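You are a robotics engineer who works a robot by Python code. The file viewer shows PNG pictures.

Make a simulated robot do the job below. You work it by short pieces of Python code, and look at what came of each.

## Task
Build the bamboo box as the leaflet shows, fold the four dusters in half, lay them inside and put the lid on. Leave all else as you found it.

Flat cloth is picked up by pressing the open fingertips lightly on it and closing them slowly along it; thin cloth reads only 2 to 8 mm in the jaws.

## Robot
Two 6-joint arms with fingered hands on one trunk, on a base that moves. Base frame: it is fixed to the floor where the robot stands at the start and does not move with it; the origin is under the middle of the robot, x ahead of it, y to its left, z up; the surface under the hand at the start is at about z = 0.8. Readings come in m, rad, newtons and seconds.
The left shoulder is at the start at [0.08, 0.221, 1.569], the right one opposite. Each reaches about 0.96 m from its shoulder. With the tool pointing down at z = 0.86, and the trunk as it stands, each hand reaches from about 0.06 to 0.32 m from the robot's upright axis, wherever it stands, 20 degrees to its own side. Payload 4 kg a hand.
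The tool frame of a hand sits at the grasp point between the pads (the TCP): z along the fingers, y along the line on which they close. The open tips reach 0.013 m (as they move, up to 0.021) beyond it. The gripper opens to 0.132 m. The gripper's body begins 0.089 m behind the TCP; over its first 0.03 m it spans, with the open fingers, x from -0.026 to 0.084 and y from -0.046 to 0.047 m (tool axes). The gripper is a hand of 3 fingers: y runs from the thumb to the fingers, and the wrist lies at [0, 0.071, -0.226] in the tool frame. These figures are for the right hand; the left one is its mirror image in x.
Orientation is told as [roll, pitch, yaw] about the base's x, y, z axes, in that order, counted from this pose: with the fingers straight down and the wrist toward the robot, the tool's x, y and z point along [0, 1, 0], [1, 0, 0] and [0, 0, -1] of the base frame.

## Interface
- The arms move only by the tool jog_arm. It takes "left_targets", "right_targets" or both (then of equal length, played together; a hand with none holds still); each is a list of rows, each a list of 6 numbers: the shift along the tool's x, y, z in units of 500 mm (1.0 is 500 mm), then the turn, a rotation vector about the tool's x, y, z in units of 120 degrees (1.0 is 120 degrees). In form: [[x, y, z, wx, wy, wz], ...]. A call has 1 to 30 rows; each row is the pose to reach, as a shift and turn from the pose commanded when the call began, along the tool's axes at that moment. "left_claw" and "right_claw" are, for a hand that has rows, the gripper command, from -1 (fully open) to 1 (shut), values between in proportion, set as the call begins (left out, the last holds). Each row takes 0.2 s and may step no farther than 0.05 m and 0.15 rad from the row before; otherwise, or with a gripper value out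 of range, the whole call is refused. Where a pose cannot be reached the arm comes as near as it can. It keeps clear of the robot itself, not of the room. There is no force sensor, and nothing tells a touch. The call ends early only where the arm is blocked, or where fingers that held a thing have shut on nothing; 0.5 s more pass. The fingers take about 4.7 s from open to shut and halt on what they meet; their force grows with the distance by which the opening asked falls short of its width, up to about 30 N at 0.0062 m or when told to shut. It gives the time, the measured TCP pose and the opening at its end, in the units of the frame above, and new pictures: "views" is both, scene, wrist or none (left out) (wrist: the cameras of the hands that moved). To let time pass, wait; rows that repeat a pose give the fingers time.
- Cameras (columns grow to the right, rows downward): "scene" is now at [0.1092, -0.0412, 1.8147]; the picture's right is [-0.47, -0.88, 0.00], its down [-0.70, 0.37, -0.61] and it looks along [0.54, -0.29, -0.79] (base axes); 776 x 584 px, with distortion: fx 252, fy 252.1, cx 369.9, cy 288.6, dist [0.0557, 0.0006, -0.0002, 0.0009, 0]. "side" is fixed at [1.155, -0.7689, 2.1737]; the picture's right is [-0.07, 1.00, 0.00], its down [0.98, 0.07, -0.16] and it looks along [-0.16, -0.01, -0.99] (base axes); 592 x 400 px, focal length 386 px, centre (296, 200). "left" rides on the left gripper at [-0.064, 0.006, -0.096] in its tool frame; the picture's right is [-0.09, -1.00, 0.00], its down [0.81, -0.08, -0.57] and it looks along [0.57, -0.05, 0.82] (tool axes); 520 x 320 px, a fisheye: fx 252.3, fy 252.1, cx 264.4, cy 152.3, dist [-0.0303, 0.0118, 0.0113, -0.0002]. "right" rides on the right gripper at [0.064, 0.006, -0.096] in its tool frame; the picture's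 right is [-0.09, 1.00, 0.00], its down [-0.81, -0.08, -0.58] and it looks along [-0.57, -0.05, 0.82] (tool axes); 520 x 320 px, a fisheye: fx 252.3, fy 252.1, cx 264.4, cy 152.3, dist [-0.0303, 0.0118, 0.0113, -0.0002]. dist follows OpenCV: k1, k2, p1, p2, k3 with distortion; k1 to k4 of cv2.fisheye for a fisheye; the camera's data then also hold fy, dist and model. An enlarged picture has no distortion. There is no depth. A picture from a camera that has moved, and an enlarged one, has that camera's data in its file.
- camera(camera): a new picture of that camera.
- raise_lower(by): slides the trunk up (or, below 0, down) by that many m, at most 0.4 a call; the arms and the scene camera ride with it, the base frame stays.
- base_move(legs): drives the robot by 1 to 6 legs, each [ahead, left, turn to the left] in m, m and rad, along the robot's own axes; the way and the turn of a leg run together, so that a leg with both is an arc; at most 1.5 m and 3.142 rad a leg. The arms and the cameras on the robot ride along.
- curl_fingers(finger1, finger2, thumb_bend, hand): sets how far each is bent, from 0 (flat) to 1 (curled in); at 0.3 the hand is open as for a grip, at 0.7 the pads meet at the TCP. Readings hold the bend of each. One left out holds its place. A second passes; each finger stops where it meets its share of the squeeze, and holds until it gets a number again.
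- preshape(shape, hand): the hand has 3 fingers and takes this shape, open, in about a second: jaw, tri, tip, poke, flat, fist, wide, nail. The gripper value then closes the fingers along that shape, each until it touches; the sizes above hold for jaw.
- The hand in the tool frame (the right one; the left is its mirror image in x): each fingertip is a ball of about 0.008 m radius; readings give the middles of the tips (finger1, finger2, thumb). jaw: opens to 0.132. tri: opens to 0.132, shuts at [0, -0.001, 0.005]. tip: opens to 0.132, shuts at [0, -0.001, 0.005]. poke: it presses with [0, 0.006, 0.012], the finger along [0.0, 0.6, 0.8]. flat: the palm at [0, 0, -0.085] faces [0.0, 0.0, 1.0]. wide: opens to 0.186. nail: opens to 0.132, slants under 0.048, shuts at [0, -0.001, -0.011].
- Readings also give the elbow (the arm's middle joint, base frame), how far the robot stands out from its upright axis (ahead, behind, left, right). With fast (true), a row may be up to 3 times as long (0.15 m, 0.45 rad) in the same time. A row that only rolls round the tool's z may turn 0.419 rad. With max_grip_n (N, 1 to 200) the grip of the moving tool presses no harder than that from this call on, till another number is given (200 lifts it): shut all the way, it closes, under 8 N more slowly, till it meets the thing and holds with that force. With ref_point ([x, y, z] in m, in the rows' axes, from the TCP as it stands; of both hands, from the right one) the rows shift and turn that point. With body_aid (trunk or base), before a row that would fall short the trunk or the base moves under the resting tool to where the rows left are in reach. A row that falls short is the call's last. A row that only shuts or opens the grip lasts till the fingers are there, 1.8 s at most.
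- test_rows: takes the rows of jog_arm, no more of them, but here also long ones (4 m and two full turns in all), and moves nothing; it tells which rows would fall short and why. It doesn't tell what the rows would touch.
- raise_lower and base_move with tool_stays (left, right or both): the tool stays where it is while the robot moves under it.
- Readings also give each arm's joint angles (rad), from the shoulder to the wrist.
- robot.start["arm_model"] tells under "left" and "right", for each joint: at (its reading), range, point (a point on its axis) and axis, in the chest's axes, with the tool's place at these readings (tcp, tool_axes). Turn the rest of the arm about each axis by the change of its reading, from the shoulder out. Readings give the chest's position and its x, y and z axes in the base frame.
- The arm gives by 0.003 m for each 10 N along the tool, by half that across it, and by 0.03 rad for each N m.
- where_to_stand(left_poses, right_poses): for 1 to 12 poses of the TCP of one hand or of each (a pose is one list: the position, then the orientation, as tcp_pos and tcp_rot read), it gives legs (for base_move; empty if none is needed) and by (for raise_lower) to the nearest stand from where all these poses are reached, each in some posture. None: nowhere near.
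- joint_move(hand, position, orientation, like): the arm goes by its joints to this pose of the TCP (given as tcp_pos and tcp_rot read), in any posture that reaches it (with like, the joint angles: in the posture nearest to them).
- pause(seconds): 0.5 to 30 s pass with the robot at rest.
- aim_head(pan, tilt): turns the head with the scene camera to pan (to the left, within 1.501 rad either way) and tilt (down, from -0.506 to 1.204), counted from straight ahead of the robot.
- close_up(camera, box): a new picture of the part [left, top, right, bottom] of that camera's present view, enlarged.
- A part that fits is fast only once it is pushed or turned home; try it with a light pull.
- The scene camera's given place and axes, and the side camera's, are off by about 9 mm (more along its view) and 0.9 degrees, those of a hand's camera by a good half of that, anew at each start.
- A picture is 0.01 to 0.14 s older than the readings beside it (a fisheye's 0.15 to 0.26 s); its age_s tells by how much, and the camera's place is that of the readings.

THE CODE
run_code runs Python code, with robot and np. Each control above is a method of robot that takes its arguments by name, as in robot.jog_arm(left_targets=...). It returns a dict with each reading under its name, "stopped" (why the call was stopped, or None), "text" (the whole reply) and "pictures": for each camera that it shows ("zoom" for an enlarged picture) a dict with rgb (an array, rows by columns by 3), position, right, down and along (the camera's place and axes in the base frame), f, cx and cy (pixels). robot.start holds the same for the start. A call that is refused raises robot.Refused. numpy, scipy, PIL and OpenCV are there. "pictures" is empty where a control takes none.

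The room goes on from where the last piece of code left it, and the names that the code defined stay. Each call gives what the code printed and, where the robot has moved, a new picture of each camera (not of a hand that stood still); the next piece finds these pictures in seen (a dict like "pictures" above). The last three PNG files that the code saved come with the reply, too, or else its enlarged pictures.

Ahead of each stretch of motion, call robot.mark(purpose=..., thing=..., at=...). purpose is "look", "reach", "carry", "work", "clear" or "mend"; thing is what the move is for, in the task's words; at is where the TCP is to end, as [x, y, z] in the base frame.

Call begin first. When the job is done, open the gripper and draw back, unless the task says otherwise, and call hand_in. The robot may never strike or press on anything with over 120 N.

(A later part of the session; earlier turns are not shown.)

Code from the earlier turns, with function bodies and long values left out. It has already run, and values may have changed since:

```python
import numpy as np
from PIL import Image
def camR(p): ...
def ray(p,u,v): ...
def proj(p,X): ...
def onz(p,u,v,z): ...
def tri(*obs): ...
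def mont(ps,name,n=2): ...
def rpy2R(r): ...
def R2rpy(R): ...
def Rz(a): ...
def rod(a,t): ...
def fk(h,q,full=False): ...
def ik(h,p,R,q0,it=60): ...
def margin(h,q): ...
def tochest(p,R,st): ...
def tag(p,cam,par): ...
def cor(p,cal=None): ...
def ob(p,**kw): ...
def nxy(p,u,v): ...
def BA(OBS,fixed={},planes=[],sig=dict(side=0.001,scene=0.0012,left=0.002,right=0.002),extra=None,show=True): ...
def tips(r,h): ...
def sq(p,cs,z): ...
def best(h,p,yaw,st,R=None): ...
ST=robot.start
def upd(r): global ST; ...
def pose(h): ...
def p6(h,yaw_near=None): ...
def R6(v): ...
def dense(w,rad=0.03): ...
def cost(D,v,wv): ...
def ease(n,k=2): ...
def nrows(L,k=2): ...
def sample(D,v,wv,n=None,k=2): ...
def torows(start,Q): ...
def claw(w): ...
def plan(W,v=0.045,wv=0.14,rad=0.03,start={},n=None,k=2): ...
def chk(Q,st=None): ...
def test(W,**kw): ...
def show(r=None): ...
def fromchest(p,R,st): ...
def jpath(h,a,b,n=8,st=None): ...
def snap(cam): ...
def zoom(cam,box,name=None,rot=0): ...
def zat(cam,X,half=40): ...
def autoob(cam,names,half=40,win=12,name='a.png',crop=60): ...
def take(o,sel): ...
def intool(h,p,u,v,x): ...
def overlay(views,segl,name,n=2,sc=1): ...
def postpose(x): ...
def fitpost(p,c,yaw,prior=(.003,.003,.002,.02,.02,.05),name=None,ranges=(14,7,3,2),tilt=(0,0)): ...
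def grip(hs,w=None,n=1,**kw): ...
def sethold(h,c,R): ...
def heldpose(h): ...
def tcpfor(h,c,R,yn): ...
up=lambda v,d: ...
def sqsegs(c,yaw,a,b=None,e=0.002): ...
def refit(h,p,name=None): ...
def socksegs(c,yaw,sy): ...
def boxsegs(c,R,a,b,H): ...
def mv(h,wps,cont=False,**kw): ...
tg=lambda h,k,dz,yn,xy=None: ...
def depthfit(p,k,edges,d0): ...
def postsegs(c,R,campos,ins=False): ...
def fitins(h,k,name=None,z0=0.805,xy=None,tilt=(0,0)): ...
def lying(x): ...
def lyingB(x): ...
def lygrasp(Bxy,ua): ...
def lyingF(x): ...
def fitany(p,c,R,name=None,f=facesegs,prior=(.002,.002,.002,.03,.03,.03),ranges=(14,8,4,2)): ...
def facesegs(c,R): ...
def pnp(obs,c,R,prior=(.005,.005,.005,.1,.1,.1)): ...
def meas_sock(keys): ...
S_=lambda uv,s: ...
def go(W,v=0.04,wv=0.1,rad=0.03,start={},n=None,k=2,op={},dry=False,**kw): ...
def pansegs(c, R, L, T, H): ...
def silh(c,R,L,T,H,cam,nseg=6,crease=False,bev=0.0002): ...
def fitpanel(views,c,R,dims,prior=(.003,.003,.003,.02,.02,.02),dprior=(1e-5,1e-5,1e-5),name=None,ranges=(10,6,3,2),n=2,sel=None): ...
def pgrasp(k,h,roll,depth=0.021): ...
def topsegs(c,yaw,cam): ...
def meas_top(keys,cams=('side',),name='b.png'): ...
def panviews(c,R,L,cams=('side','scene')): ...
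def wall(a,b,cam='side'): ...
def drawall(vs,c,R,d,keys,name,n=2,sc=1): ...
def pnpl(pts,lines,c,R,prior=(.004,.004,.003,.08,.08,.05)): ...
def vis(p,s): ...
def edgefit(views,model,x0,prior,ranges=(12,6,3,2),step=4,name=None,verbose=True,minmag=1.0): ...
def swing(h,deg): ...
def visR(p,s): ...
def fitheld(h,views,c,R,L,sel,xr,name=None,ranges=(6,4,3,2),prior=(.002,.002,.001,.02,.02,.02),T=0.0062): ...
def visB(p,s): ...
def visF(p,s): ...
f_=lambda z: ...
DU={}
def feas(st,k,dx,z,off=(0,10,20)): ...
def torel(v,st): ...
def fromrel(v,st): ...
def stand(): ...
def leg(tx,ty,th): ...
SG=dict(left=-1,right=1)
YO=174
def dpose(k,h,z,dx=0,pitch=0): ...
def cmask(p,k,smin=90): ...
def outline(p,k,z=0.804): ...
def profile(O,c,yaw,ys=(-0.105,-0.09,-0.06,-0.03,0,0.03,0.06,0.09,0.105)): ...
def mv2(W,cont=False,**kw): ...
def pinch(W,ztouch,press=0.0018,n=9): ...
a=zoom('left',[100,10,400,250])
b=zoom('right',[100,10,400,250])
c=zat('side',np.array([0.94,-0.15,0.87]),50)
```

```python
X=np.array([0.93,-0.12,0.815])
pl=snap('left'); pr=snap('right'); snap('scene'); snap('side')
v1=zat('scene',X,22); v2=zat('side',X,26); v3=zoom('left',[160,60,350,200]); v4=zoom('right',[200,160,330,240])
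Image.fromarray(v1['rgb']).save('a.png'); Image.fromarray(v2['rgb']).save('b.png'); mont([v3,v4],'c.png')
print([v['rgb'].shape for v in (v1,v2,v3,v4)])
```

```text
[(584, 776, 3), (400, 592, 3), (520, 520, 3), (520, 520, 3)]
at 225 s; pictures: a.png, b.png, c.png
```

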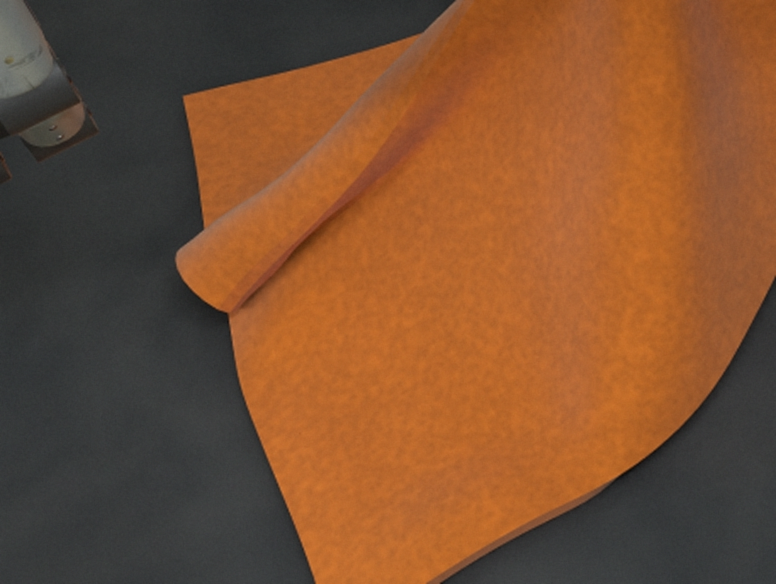

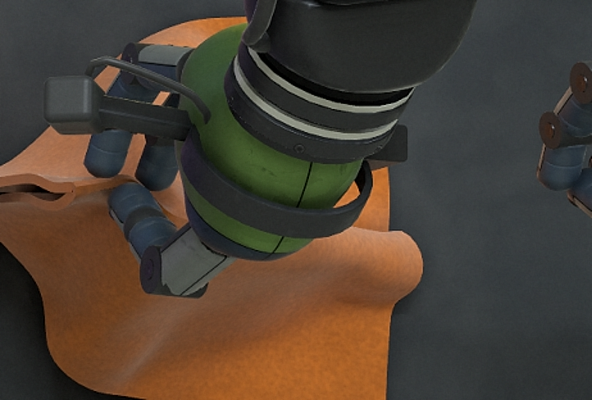

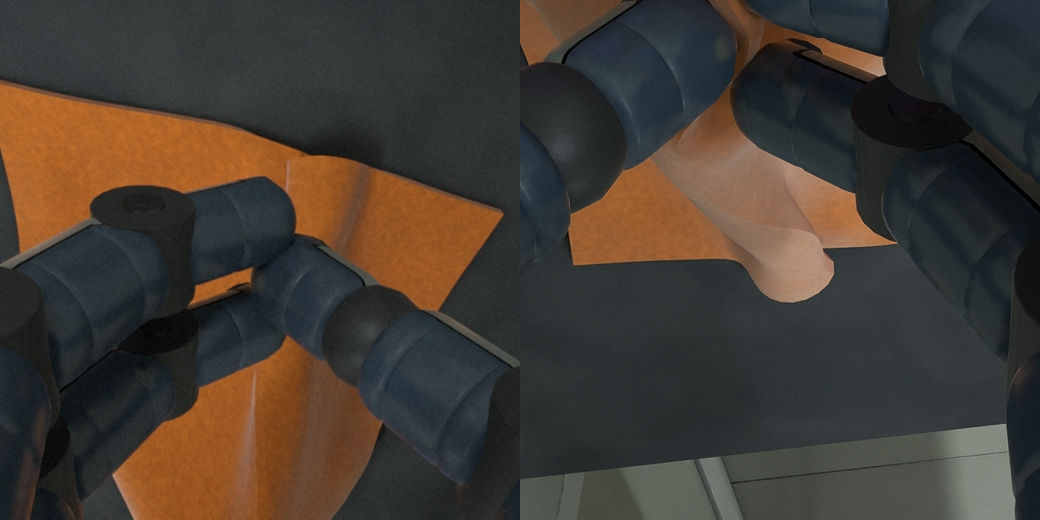

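```python
c1,c2,c3,c4=[cor(v) for v in (v1,v2,v3,v4)]
print('far corner',tri((c1,184,96),(c3,503,211),(c4,54,265)), onz(c1,184,96,0.804))
print('loop top',tri((c1,182,280),(c2,423,258),(c3,322,155),(c4,275,301)))
print('loop near',tri((c1,232,313),(c2,398,231),(c3,290,157),(c4,313,265)))
print('edge near base',onz(c1,230,318,0.804),onz(c1,240,380,0.804),onz(c1,316,583,0.804))
print('edge far base',onz(c1,203,225,0.804),onz(c2,392,305,0.804),onz(c4,222,262,0.804))
O=outline(pl,'o'); print('near corner', onz(cor(pl),154,65,0.804))
for u,v in((300,230),(350,170),(400,100),(440,40)): print(onz(c1,u,v,0.825),onz(c1,u,v,0.84),onz(c1,u,v,0.86))
print([onz(c2,u,v,0.825).round(4) for u,v in((400,260),(360,255),(320,265),(280,275))])
print([onz(c3,u,v,0.825).round(4) for u,v in((322,160),(318,200),(310,235),(285,400))])
```

```text
far corner (array([ 1.0368, -0.0755,  0.8022]), [0.0003079289619569883, 0.00027552220558230877, 0.0003226041617378703]) [ 1.0351 -0.0761  0.804 ]
loop top (array([ 0.9558, -0.0665,  0.8201]), [0.001190272044482183, 0.000916963315321666, 0.0016603899052618995, 0.002736509345953003])
loop near (array([ 0.9436, -0.0745,  0.8126]), [0.0017245675855757548, 0.0016030050751150425, 0.0009210219565480646, 0.0007144575049738768])
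edge near base [ 0.9478 -0.0737  0.804 ] [ 0.9253 -0.0723  0.804 ] [ 0.8504 -0.0789  0.804 ]
edge far base [ 0.9843 -0.0726  0.804 ] [ 0.9759 -0.072   0.804 ] [ 0.9767 -0.0709  0.804 ]
near corner [ 0.831 -0.081  0.804]
[ 0.9533 -0.1017  0.825 ] [ 0.9413 -0.104   0.84  ] [ 0.9252 -0.1069  0.86  ]
[ 0.9684 -0.1194  0.825 ] [ 0.9561 -0.1213  0.84  ] [ 0.9397 -0.1239  0.86  ]
[ 0.9875 -0.1384  0.825 ] [ 0.9748 -0.14    0.84  ] [ 0.958 -0.142  0.86 ]
[ 1.0048 -0.1544  0.825 ] [ 0.9918 -0.1557  0.84  ] [ 0.9745 -0.1573  0.86  ]
[array([ 0.9577, -0.0787,  0.825 ]), array([ 0.9567, -0.0969,  0.825 ]), array([ 0.9626, -0.1152,  0.825 ]), array([ 0.9685, -0.1335,  0.825 ])]
[array([ 0.9542, -0.0676,  0.825 ]), array([ 0.9575, -0.0824,  0.825 ]), array([ 0.959 , -0.0969,  0.825 ]), array([ 0.9731, -0.1806,  0.825 ])]
at 225 s; pictures: none, as the robot has not moved
```

```python
yl=DU['o']['yaw']-YO-2; yr=DU['o']['yaw']+YO
robot.mark(purpose='mend',thing='orange duster',at=[0.855,-0.108,0.8162])
r=mv2({'left':[np.r_[0.905,-0.100,0.87,0,0,yl],np.r_[0.90,-0.104,0.835,0,0,yl]],'right':[np.r_[0.945,-0.252,0.915,0,0,yr]]},v=0.022,k=2,op=dict(left=0.045))
pl=snap('left'); snap('scene'); v1=zat('scene',X,30); v3=zoom('left',[60,10,460,250]); Image.fromarray(v1['rgb']).save('a.png'); Image.fromarray(v3['rgb']).save('b.png')
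```

```text
left 8 rows -> [   0.8998   -0.1045    0.8355   -0.1146    0.     -171.0852] err mm [-0.2 -0.5  0.5] w 0.044
right 8 rows -> [  0.9447  -0.2514   0.9153   0.1146  -0.1146 178.7055] err mm [-0.3  0.6  0.3] w 0.0046
at 228 s; pictures: scene, right, left, side, a.png, b.png
```

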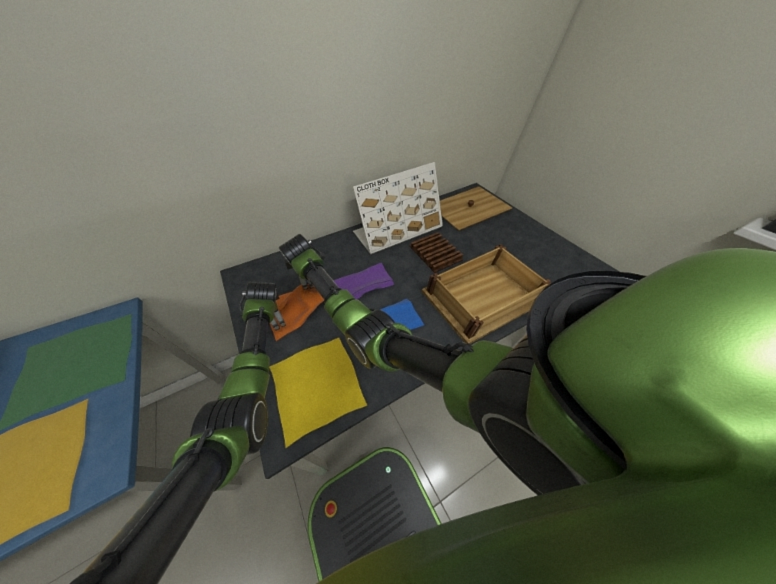

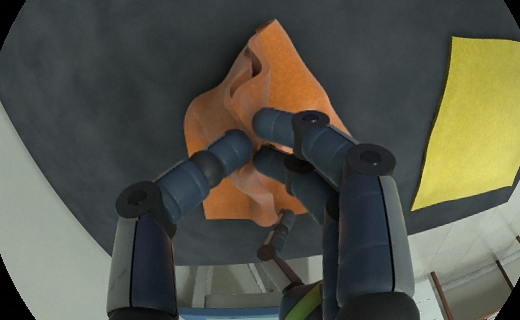

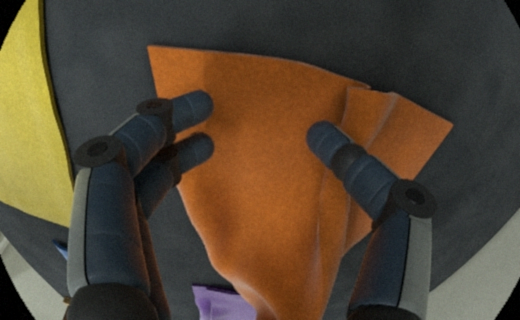

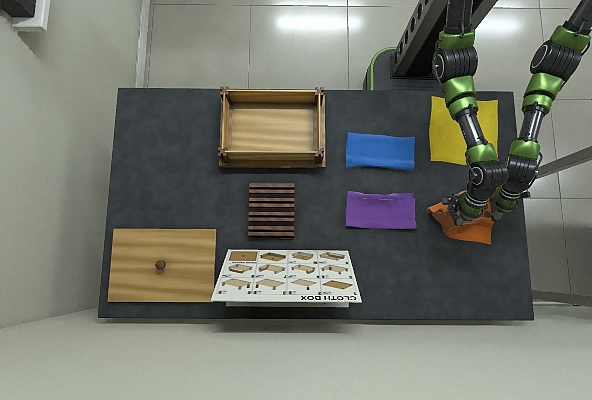

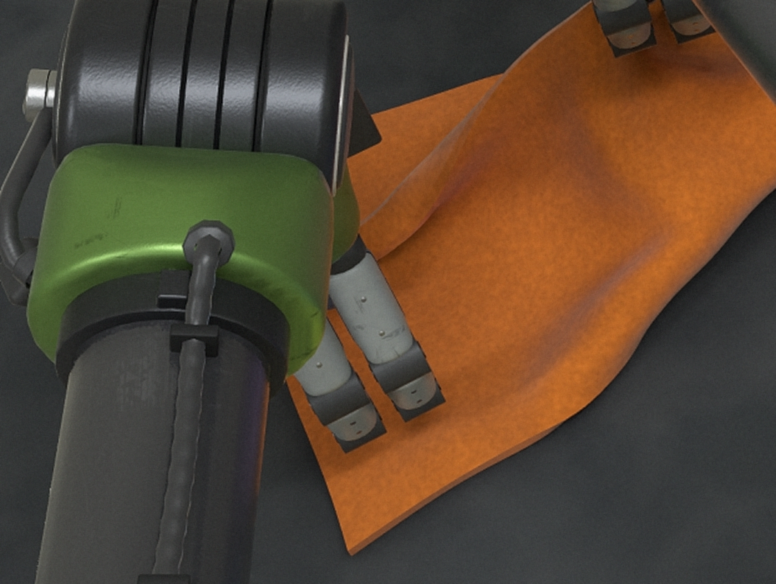

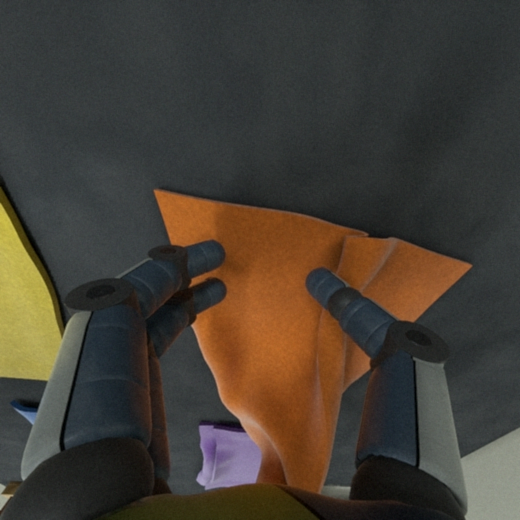

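```python
r=mv2({'left':[np.r_[0.90,-0.104,0.816,0,0,yl],np.r_[0.85,-0.108,0.816,0,0,yl]]},v=0.009,k=2,rad=0.003)
pl=snap('left'); snap('scene'); v1=zat('scene',X,30); v3=zoom('left',[60,10,460,250]); Image.fromarray(v1['rgb']).save('a.png'); Image.fromarray(v3['rgb']).save('b.png')
```

```text
left 10 rows -> [   0.8516   -0.1079    0.8176    0.2292    0.4011 -171.4863] err mm [1.6 0.1 1.6] w 0.0444
at 230 s; pictures: scene, left, side, a.png, b.png
```

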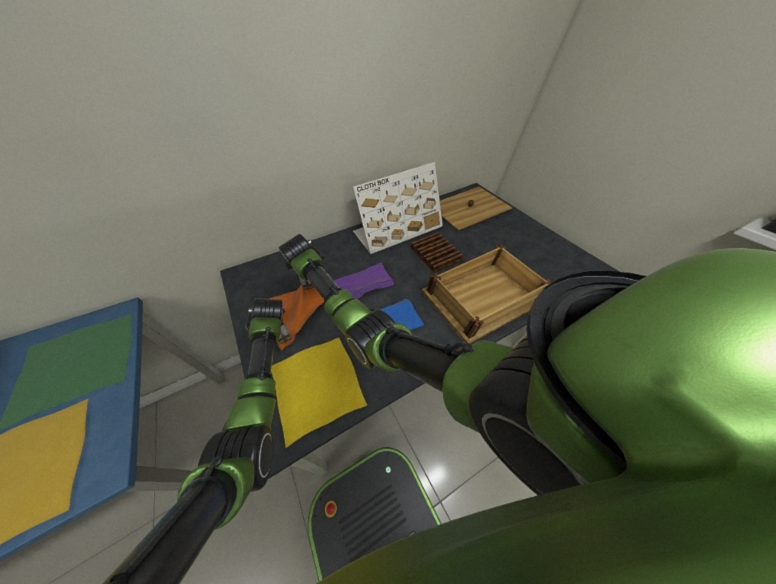

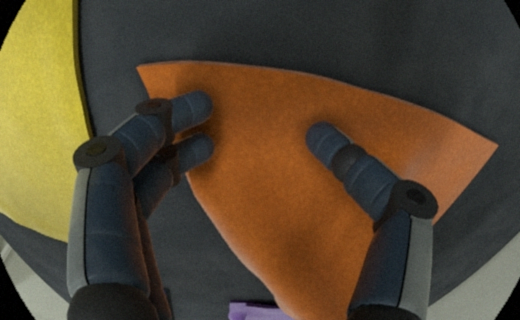

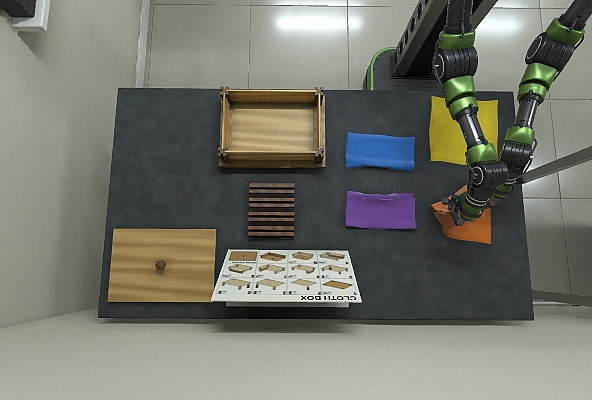

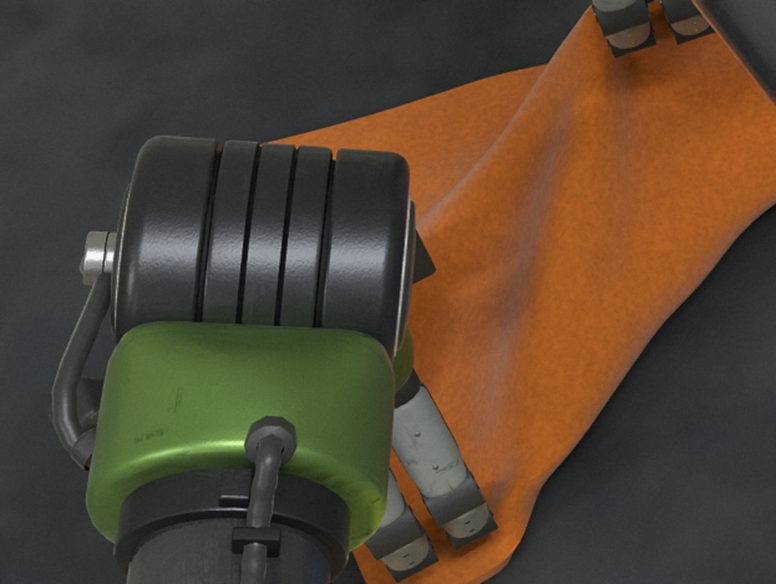

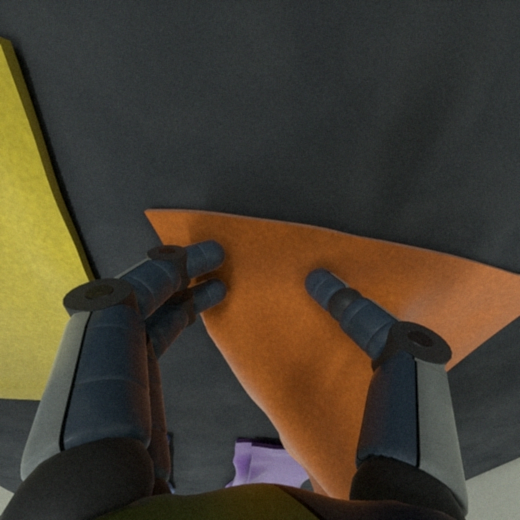

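```python
cl=cor(pl)
for u,v in((137,67),(170,61),(230,63),(290,71),(350,85),(420,108),(498,146)): print(onz(cl,u,v,0.803).round(4))
pr=snap('right'); snap('side'); v2=zat('side',np.array([0.91,-0.16,0.81]),45); Image.fromarray(v2['rgb']).save('a.png')
v4=zoom('right',[130,10,420,260]); Image.fromarray(v4['rgb']).save('b.png')
v1=zat('scene',np.array([0.85,-0.12,0.81]),25); Image.fromarray(v1['rgb']).save('c.png')
```

```text
[ 0.7849 -0.0902  0.803 ]
[ 0.8023 -0.0848  0.803 ]
[ 0.8307 -0.0809  0.803 ]
[ 0.8582 -0.0784  0.803 ]
[ 0.8887 -0.0769  0.803 ]
[ 0.9359 -0.0755  0.803 ]
[ 1.0368 -0.0769  0.803 ]
at 230 s; pictures: a.png, b.png, c.png
```

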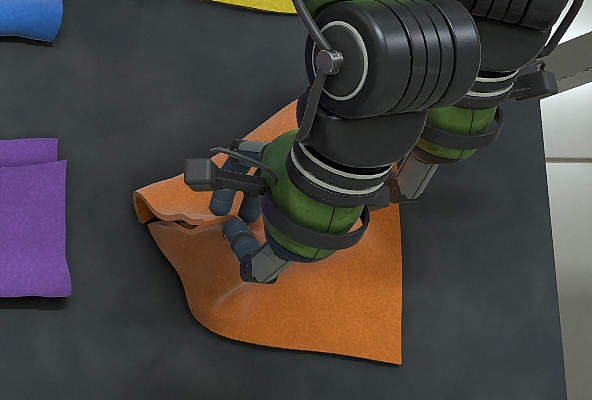

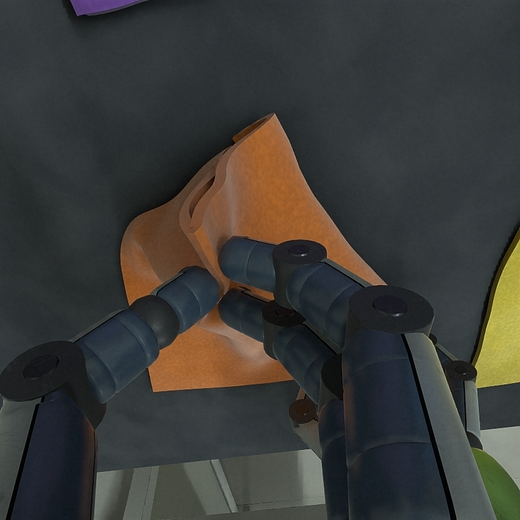

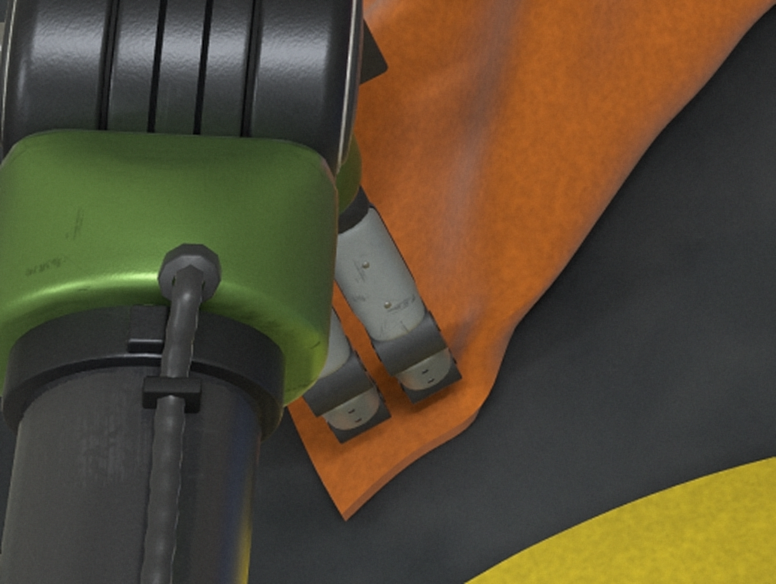

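```python
robot.mark(purpose='mend',thing='orange duster',at=[0.915,-0.104,0.816])
r=mv2({'left':[np.r_[0.852,-0.108,0.832,0,0,yl],np.r_[0.915,-0.104,0.834,0,0,yl],np.r_[0.915,-0.104,0.8161,0,0,yl]]},v=0.014,k=3,rad=0.008,cont=True)
pl=snap('left'); cl=cor(pl); O=outline(pl,'o'); print(O[np.argmin(O[:,0]-O[:,1])],O[np.argmax(O[:,0]+O[:,1])])
r=upd(robot.jog_arm(left_targets=[[0]*6]*9,left_claw=1.0,max_grip_n=20)); print(r['left_gripper_width'],p6('left'),r['left_fingertips'],r['stopped'])
pl=snap('left'); v3=zoom('left',[150,40,350,200]); Image.fromarray(v3['rgb']).save('b.png')
```

```text
left 10 rows -> [   0.9155   -0.1039    0.8174    0.1146    0.1146 -171.4863] err mm [0.5 0.1 1.3] w 0.0462
[ 0.7903 -0.0934] [ 1.0299 -0.0776]
0.0042 [   0.9163   -0.1041    0.8175    0.1719    0.1719 -171.4863] [[-0.0115, 0.0155, 0.0045], [0.012, 0.0142, 0.0052], [-0.0006, -0.004, 0.0025]] None
at 237 s; pictures: scene, left, side, b.png
```

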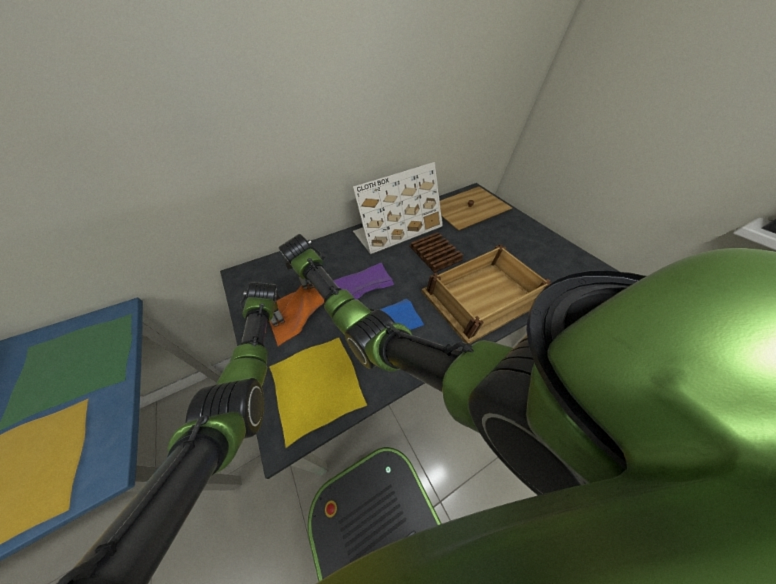

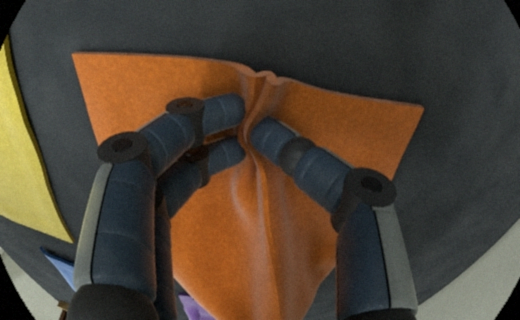

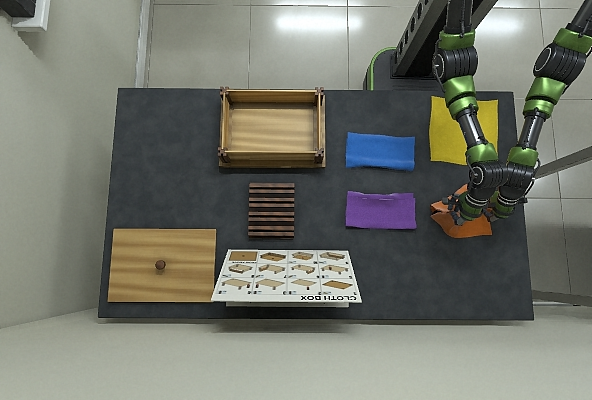

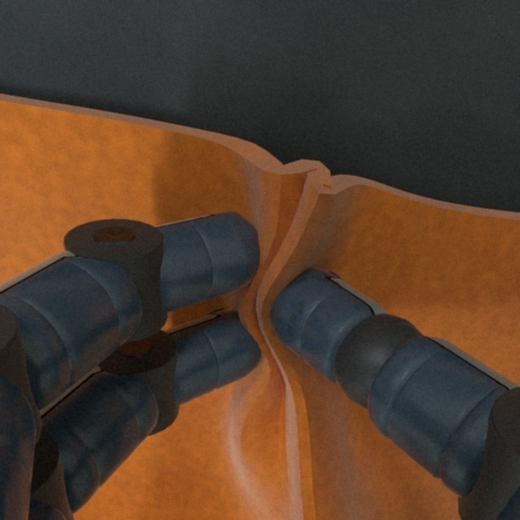

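```python
robot.mark(purpose='work',thing='orange duster',at=list(dpose('o','right',0.945,0)[:3]))
L=dpose('o','left',0.945,0); L[1]-=0.003
r=mv2({'left':[np.r_[0.917,-0.101,0.845,0,0,yl],L],'right':[dpose('o','right',0.945,0)]},v=0.015,k=3,rad=0.02)
pl=snap('left'); pr=snap('right')
a=zoom('left',[100,10,400,250]); b=zoom('right',[100,10,400,250]); mont([a,b],'a.png')
snap('scene'); c=zat('scene',np.array([0.94,-0.15,0.87]),40); Image.fromarray(c['rgb']).save('b.png')
snap('side'); c=zat('side',np.array([0.94,-0.15,0.87]),50); Image.fromarray(c['rgb']).save('c.png')
```

```text
left 12 rows -> [   0.9331   -0.0576    0.9431    0.       -0.2865 -169.4809] err mm [-1.4 -0.2 -1.9] w 0.004
right 12 rows -> [  0.9488  -0.2464   0.9446  -0.4011   0.1146 178.7055] err mm [-0.1  1.  -0.4] w 0.0044
at 242 s; pictures: scene, right, left, side, a.png, b.png, c.png
```

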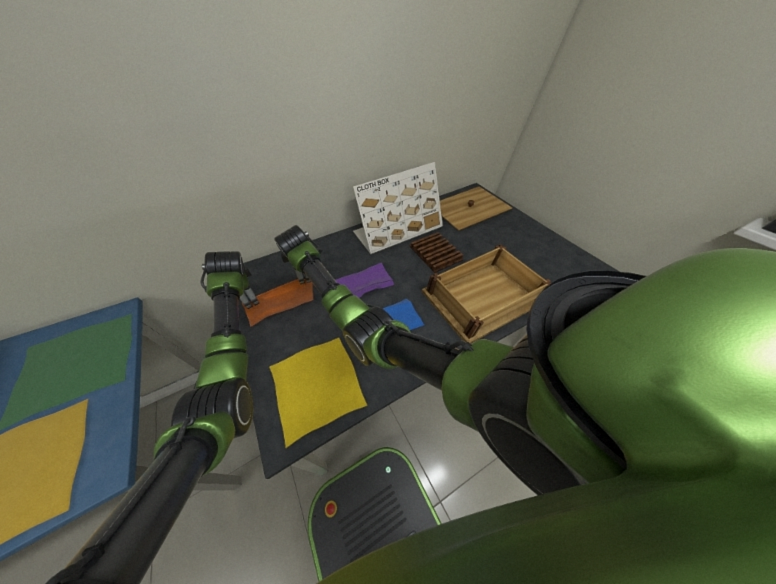

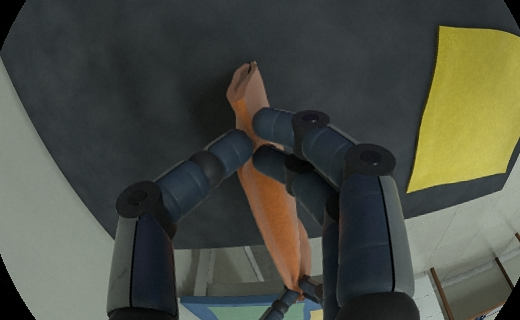

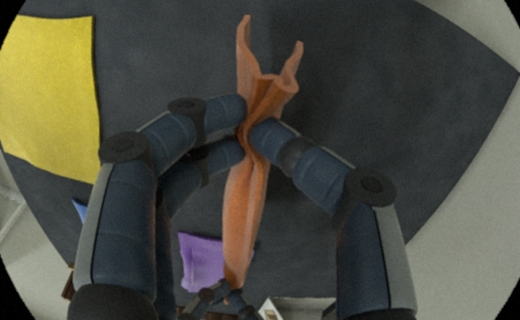

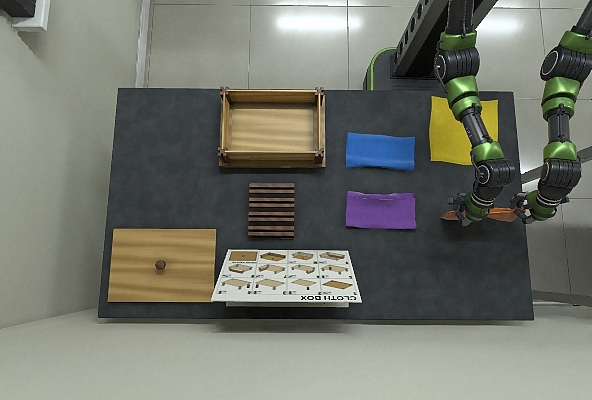

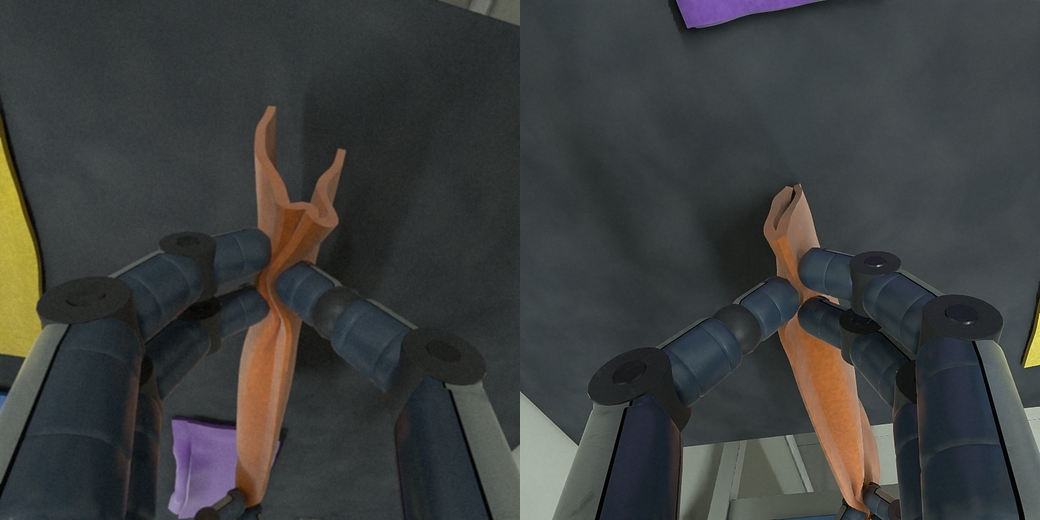

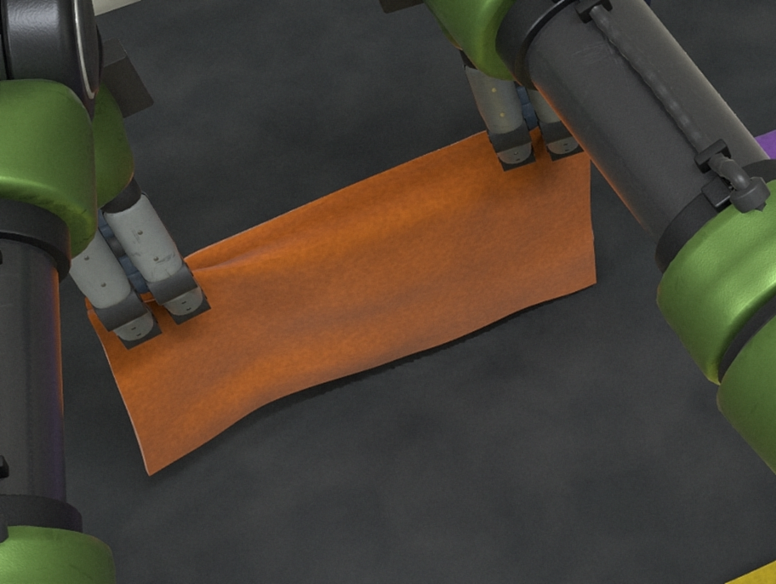

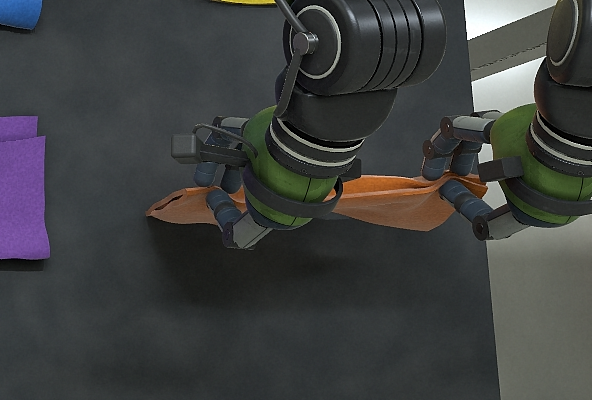

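```python
cs=zat('scene',np.array([0.94,-0.15,0.87]),40)
ca,cb,cc,cs=cor(a),cor(b),cor(c),cor(cs)
print('L near',tri((cs,149,474),(ca,272,107)))
print('L far',tri((cc,432,230),(ca,343,150)))
print('R near',tri((cs,596,282),(cb,798-520,185),(cc,146,214)))
print('R far',tri((cb,786-520,187),(cc,146,215)))
```

```text
L near (array([ 0.9105, -0.0147,  0.8296]), [0.0006390759145824801, 0.0006390759145824709])
L far (array([ 0.9542, -0.0225,  0.846 ]), [0.0009571184378493712, 0.0009571184378495453])
R near (array([ 0.9525, -0.2529,  0.8011]), [0.0010588299006917842, 0.0012060736250322835, 0.000786487746552732])
R far (array([ 0.9583, -0.2627,  0.8339]), [0.0019470691594342948, 0.0019470691594341723])
at 242 s; pictures: 756_zoom.png
```

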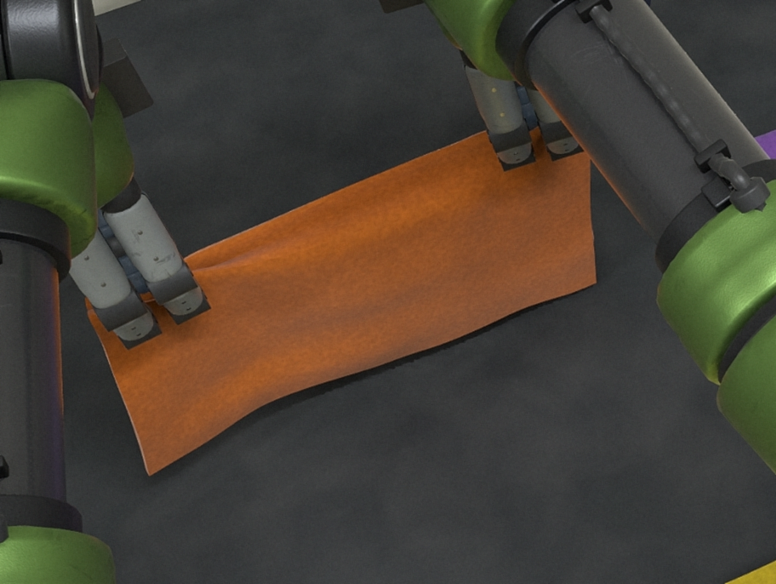

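```python
def dp2(k,h,z,dx,inn=0.0):
    v=dpose(k,h,z,dx); v[:2]+=SG[h]*inn*Rz(np.radians(DU[k]['yaw']))[:2,1]; return v
robot.mark(purpose='work',thing='orange duster',at=list(dpose('o','right',0.826,-0.13)[:3]))
r=mv2({h:[dp2('o',h,0.91,-0.012,0.0025),dp2('o',h,0.85,-0.08,0.0025),dp2('o',h,0.826,-0.13,0.0025)] for h in SG},v=0.014,k=3,rad=0.02)
snap('scene'); snap('side')
c=zat('scene',np.array([0.87,-0.16,0.81]),45); Image.fromarray(c['rgb']).save('a.png')
c=zat('side',np.array([0.87,-0.16,0.81]),50); Image.fromarray(c['rgb']).save('b.png')
```

```text
left 16 rows -> [   0.8059   -0.0682    0.8261    0.2865    0.1146 -169.0225] err mm [ 0.8 -0.6  0.1] w 0.004
right 16 rows -> [  0.819   -0.2573   0.8263   0.      -0.1146 178.8201] err mm [-0.1 -1.7  0.3] w 0.0044
at 245 s; pictures: scene, right, left, side, a.png, b.png
```

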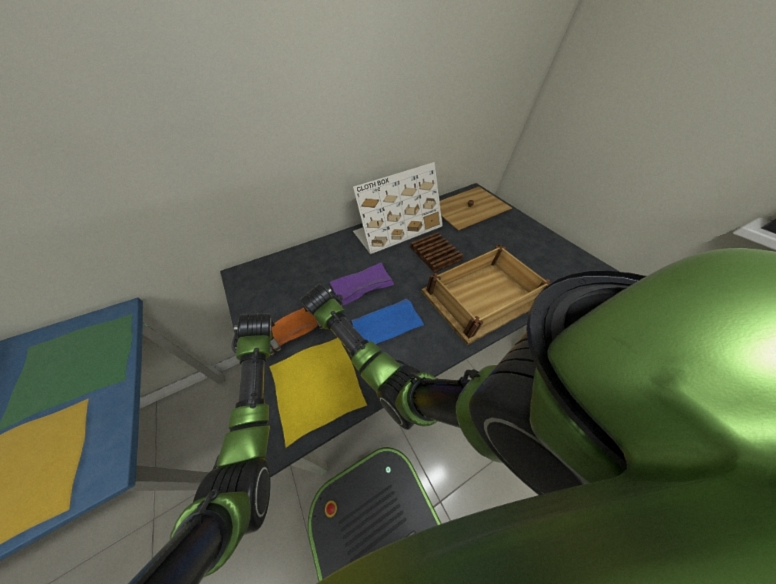

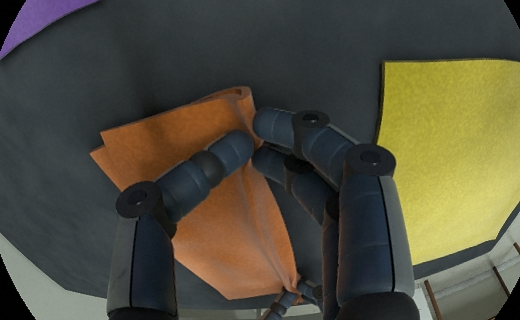

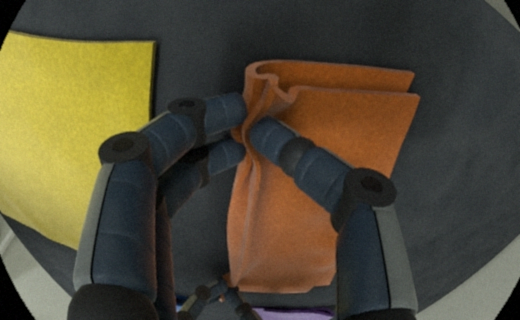

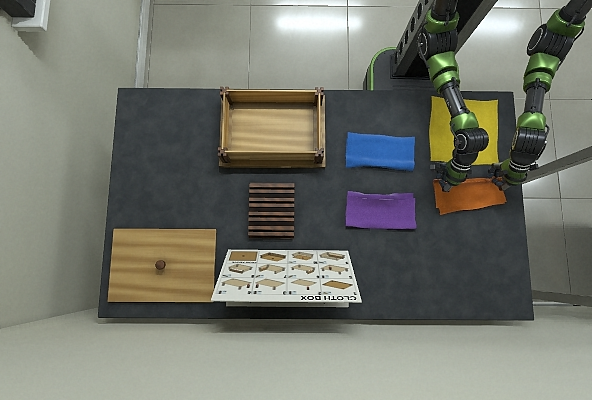

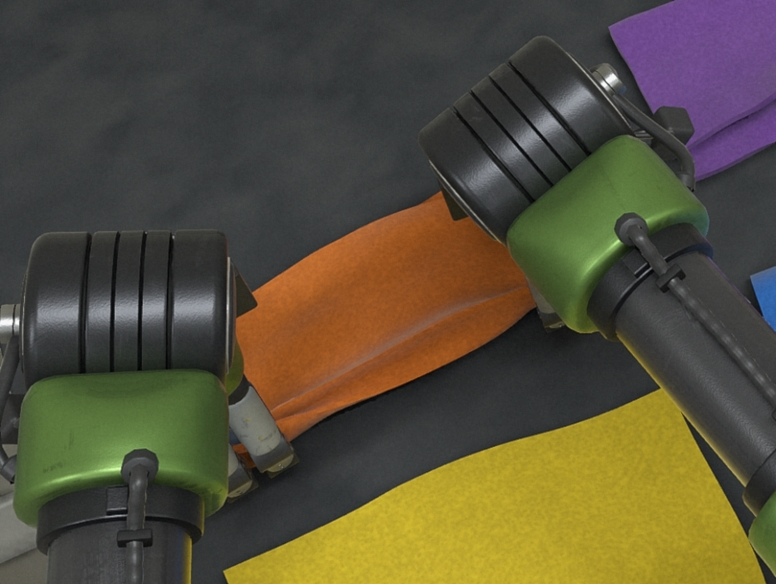

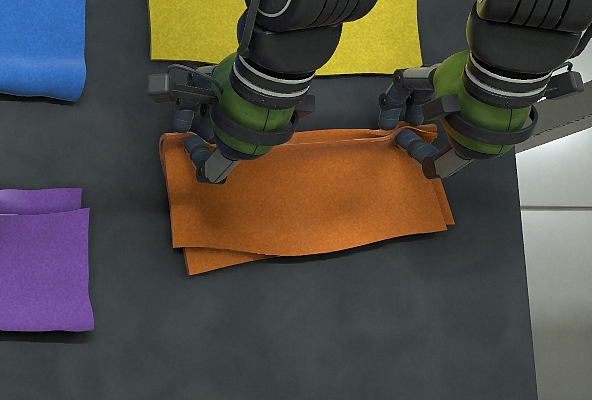

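```python
robot.mark(purpose='clear',thing='orange duster',at=list(dpose('o','right',0.87,-0.135)[:3]))
r=grip(['left','right'],0.04)
robot.mark(purpose='reach',thing='yellow duster',at=list(dpose('y','right',0.816,-0.004)[:3]))
r=mv2({h:[dp2('o',h,0.885,-0.135,0.0025),dpose('y',h,0.89,0.04),dpose('y',h,0.865,-0.004)] for h in SG},v=0.028,k=2,rad=0.025,op=dict(left=0.045,right=0.045))
pl=snap('left'); pr=snap('right'); snap('scene'); snap('side')
c=zat('scene',np.array([0.87,-0.16,0.81]),45); Image.fromarray(c['rgb']).save('a.png')
c=zat('side',np.array([0.87,-0.16,0.81]),50); Image.fromarray(c['rgb']).save('b.png')
for p,n in((pl,'left'),(pr,'right')):
    O=outline(p,'y'); 
    L=(O-DU['y']['c'])@Rz(np.radians(DU['y']['yaw']))[:2,:2]
    cs=[O[np.argmax(L@np.array(d))] for d in((1,1),(-1,1),(1,-1),(-1,-1))]
    print(n,np.round(cs,4).tolist(),'left mid',((cs[0]+cs[1])/2).round(4),'right mid',((cs[2]+cs[3])/2).round(4))
print(DU['y'])
```

```text
left w 0.0409 [   0.8057   -0.0677    0.8259    0.2865    0.     -169.0225] [[-0.0117, 0.0278, 0.0051], [0.0122, 0.0277, 0.0054], [0.0005, -0.0298, 0.0045]] None
right w 0.0411 [  0.8189  -0.2576   0.8257   0.1146  -0.1719 178.7055] [[0.0115, 0.0281, 0.0053], [-0.0119, 0.0276, 0.0051], [0.0001, -0.0291, 0.0037]] None
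left 11 rows -> [   0.6172   -0.0756    0.8646   -0.2865    0.2865 -173.6062] err mm [-0.4  0.1 -0.4] w 0.0451
right 11 rows -> [  0.619   -0.267    0.8652   0.1146   0.2865 174.5802] err mm [ 0.4 -0.5  0.2] w 0.0451
left [[0.7377, -0.0433], [0.4917, -0.0433], [0.72, -0.2149], [0.5479, -0.2063]] left mid [ 0.6147 -0.0433] right mid [ 0.6339 -0.2106]
right [[0.7139, -0.1847], [0.5031, -0.2098], [0.7387, -0.2895], [0.4963, -0.2891]] left mid [ 0.6085 -0.1972] right mid [ 0.6175 -0.2893]
{'c': array([ 0.6183, -0.1656]), 'yaw': np.float64(0.5277767023819706), 'w': np.float64(0.2493049667393404), 'left': array([ 0.6216, -0.0757]), 'right': array([ 0.6226, -0.2665])}
at 249 s; pictures: scene, right, left, side, a.png, b.png
```

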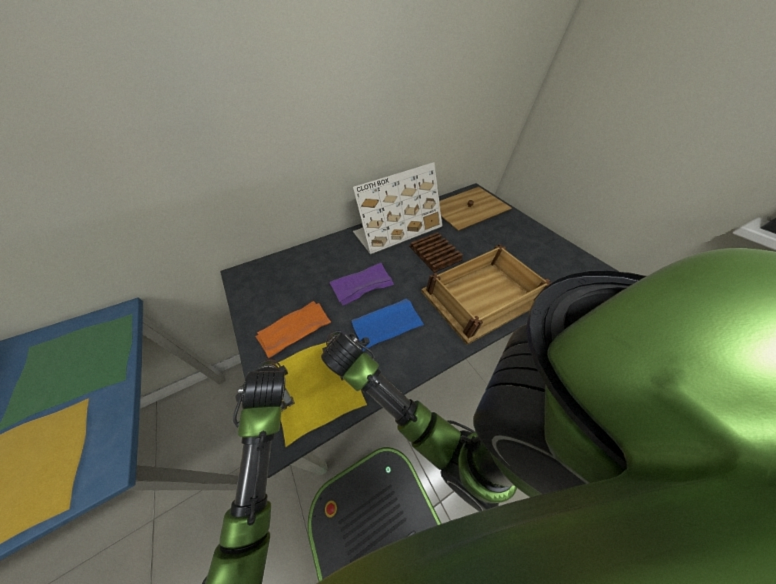

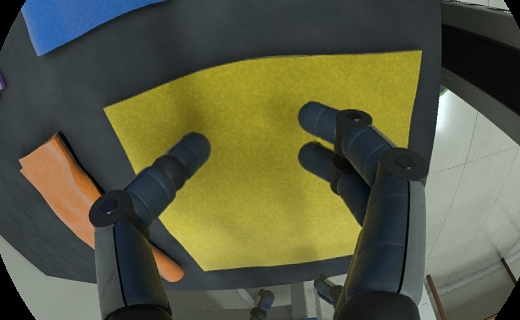

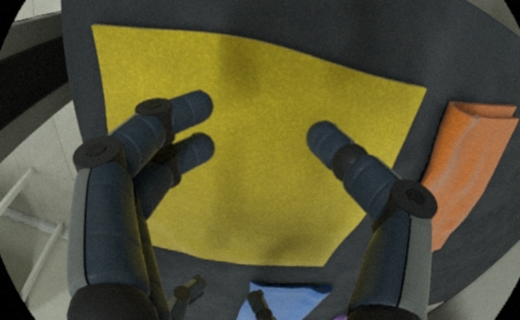

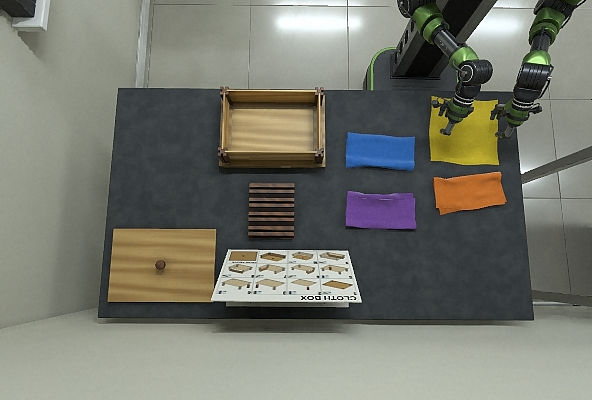

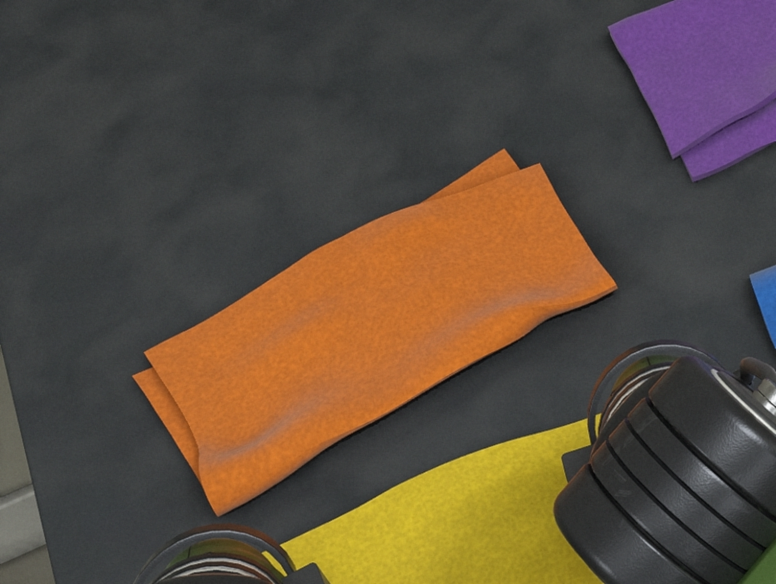

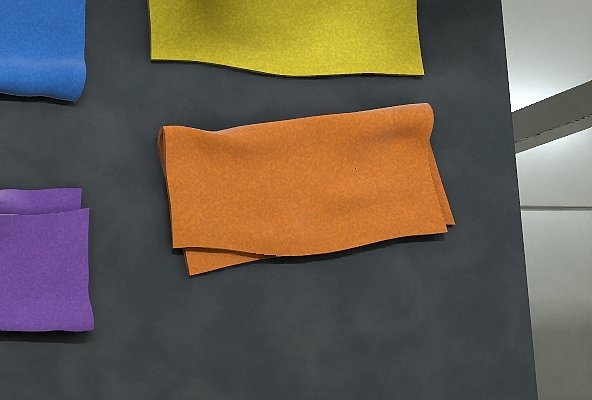

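```python
DU['y']['left']=np.array([0.6150,-0.0735]); DU['y']['right']=np.array([0.6172,-0.2655])
def pinch2(W,z,gn=20,v=0.011):
    r=mv2({h:[np.r_[W[h][:2],z+0.014,W[h][3:]],np.r_[W[h][:2],z,W[h][3:]]] for h in W},v=v,k=3)
    r=upd(robot.jog_arm(**{h+'_targets':[[0]*6]*9 for h in W},**{h+'_claw':1.0 for h in W},max_grip_n=gn))
    for h in W: print(h,'w',r[h+'_gripper_width'],p6(h)[:3],r[h+'_fingertips'])
    snap('left'); snap('right'); a=zoom('left',[150,40,350,200]); b=zoom('right',[150,40,350,200]); mont([a,b],'a.png')
    return r
robot.mark(purpose='reach',thing='yellow duster',at=list(dpose('y','right',0.816,-0.007)[:3]))
r=pinch2({h:dpose('y',h,0.8161,-0.007) for h in SG},0.8161)
```

```text
left 8 rows -> [   0.6083   -0.0737    0.8174    0.1146    0.     -173.0905] err mm [ 0.3 -0.1  1.3] w 0.0451
right 8 rows -> [  0.6098  -0.2652   0.8171  -0.1146  -0.2865 174.5802] err mm [-0.4  0.4  1. ] w 0.0451
left w 0.0068 [ 0.6074 -0.0741  0.8171] [[-0.0114, 0.0192, 0.0037], [0.0123, 0.0153, 0.0044], [0.0, 0.0003, 0.0009]]
right w 0.0048 [ 0.6085 -0.2645  0.8164] [[0.0102, 0.008, 0.0035], [-0.0116, 0.0065, 0.0054], [0.0002, -0.008, 0.002]]
at 256 s; pictures: scene, right, left, side, a.png
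```

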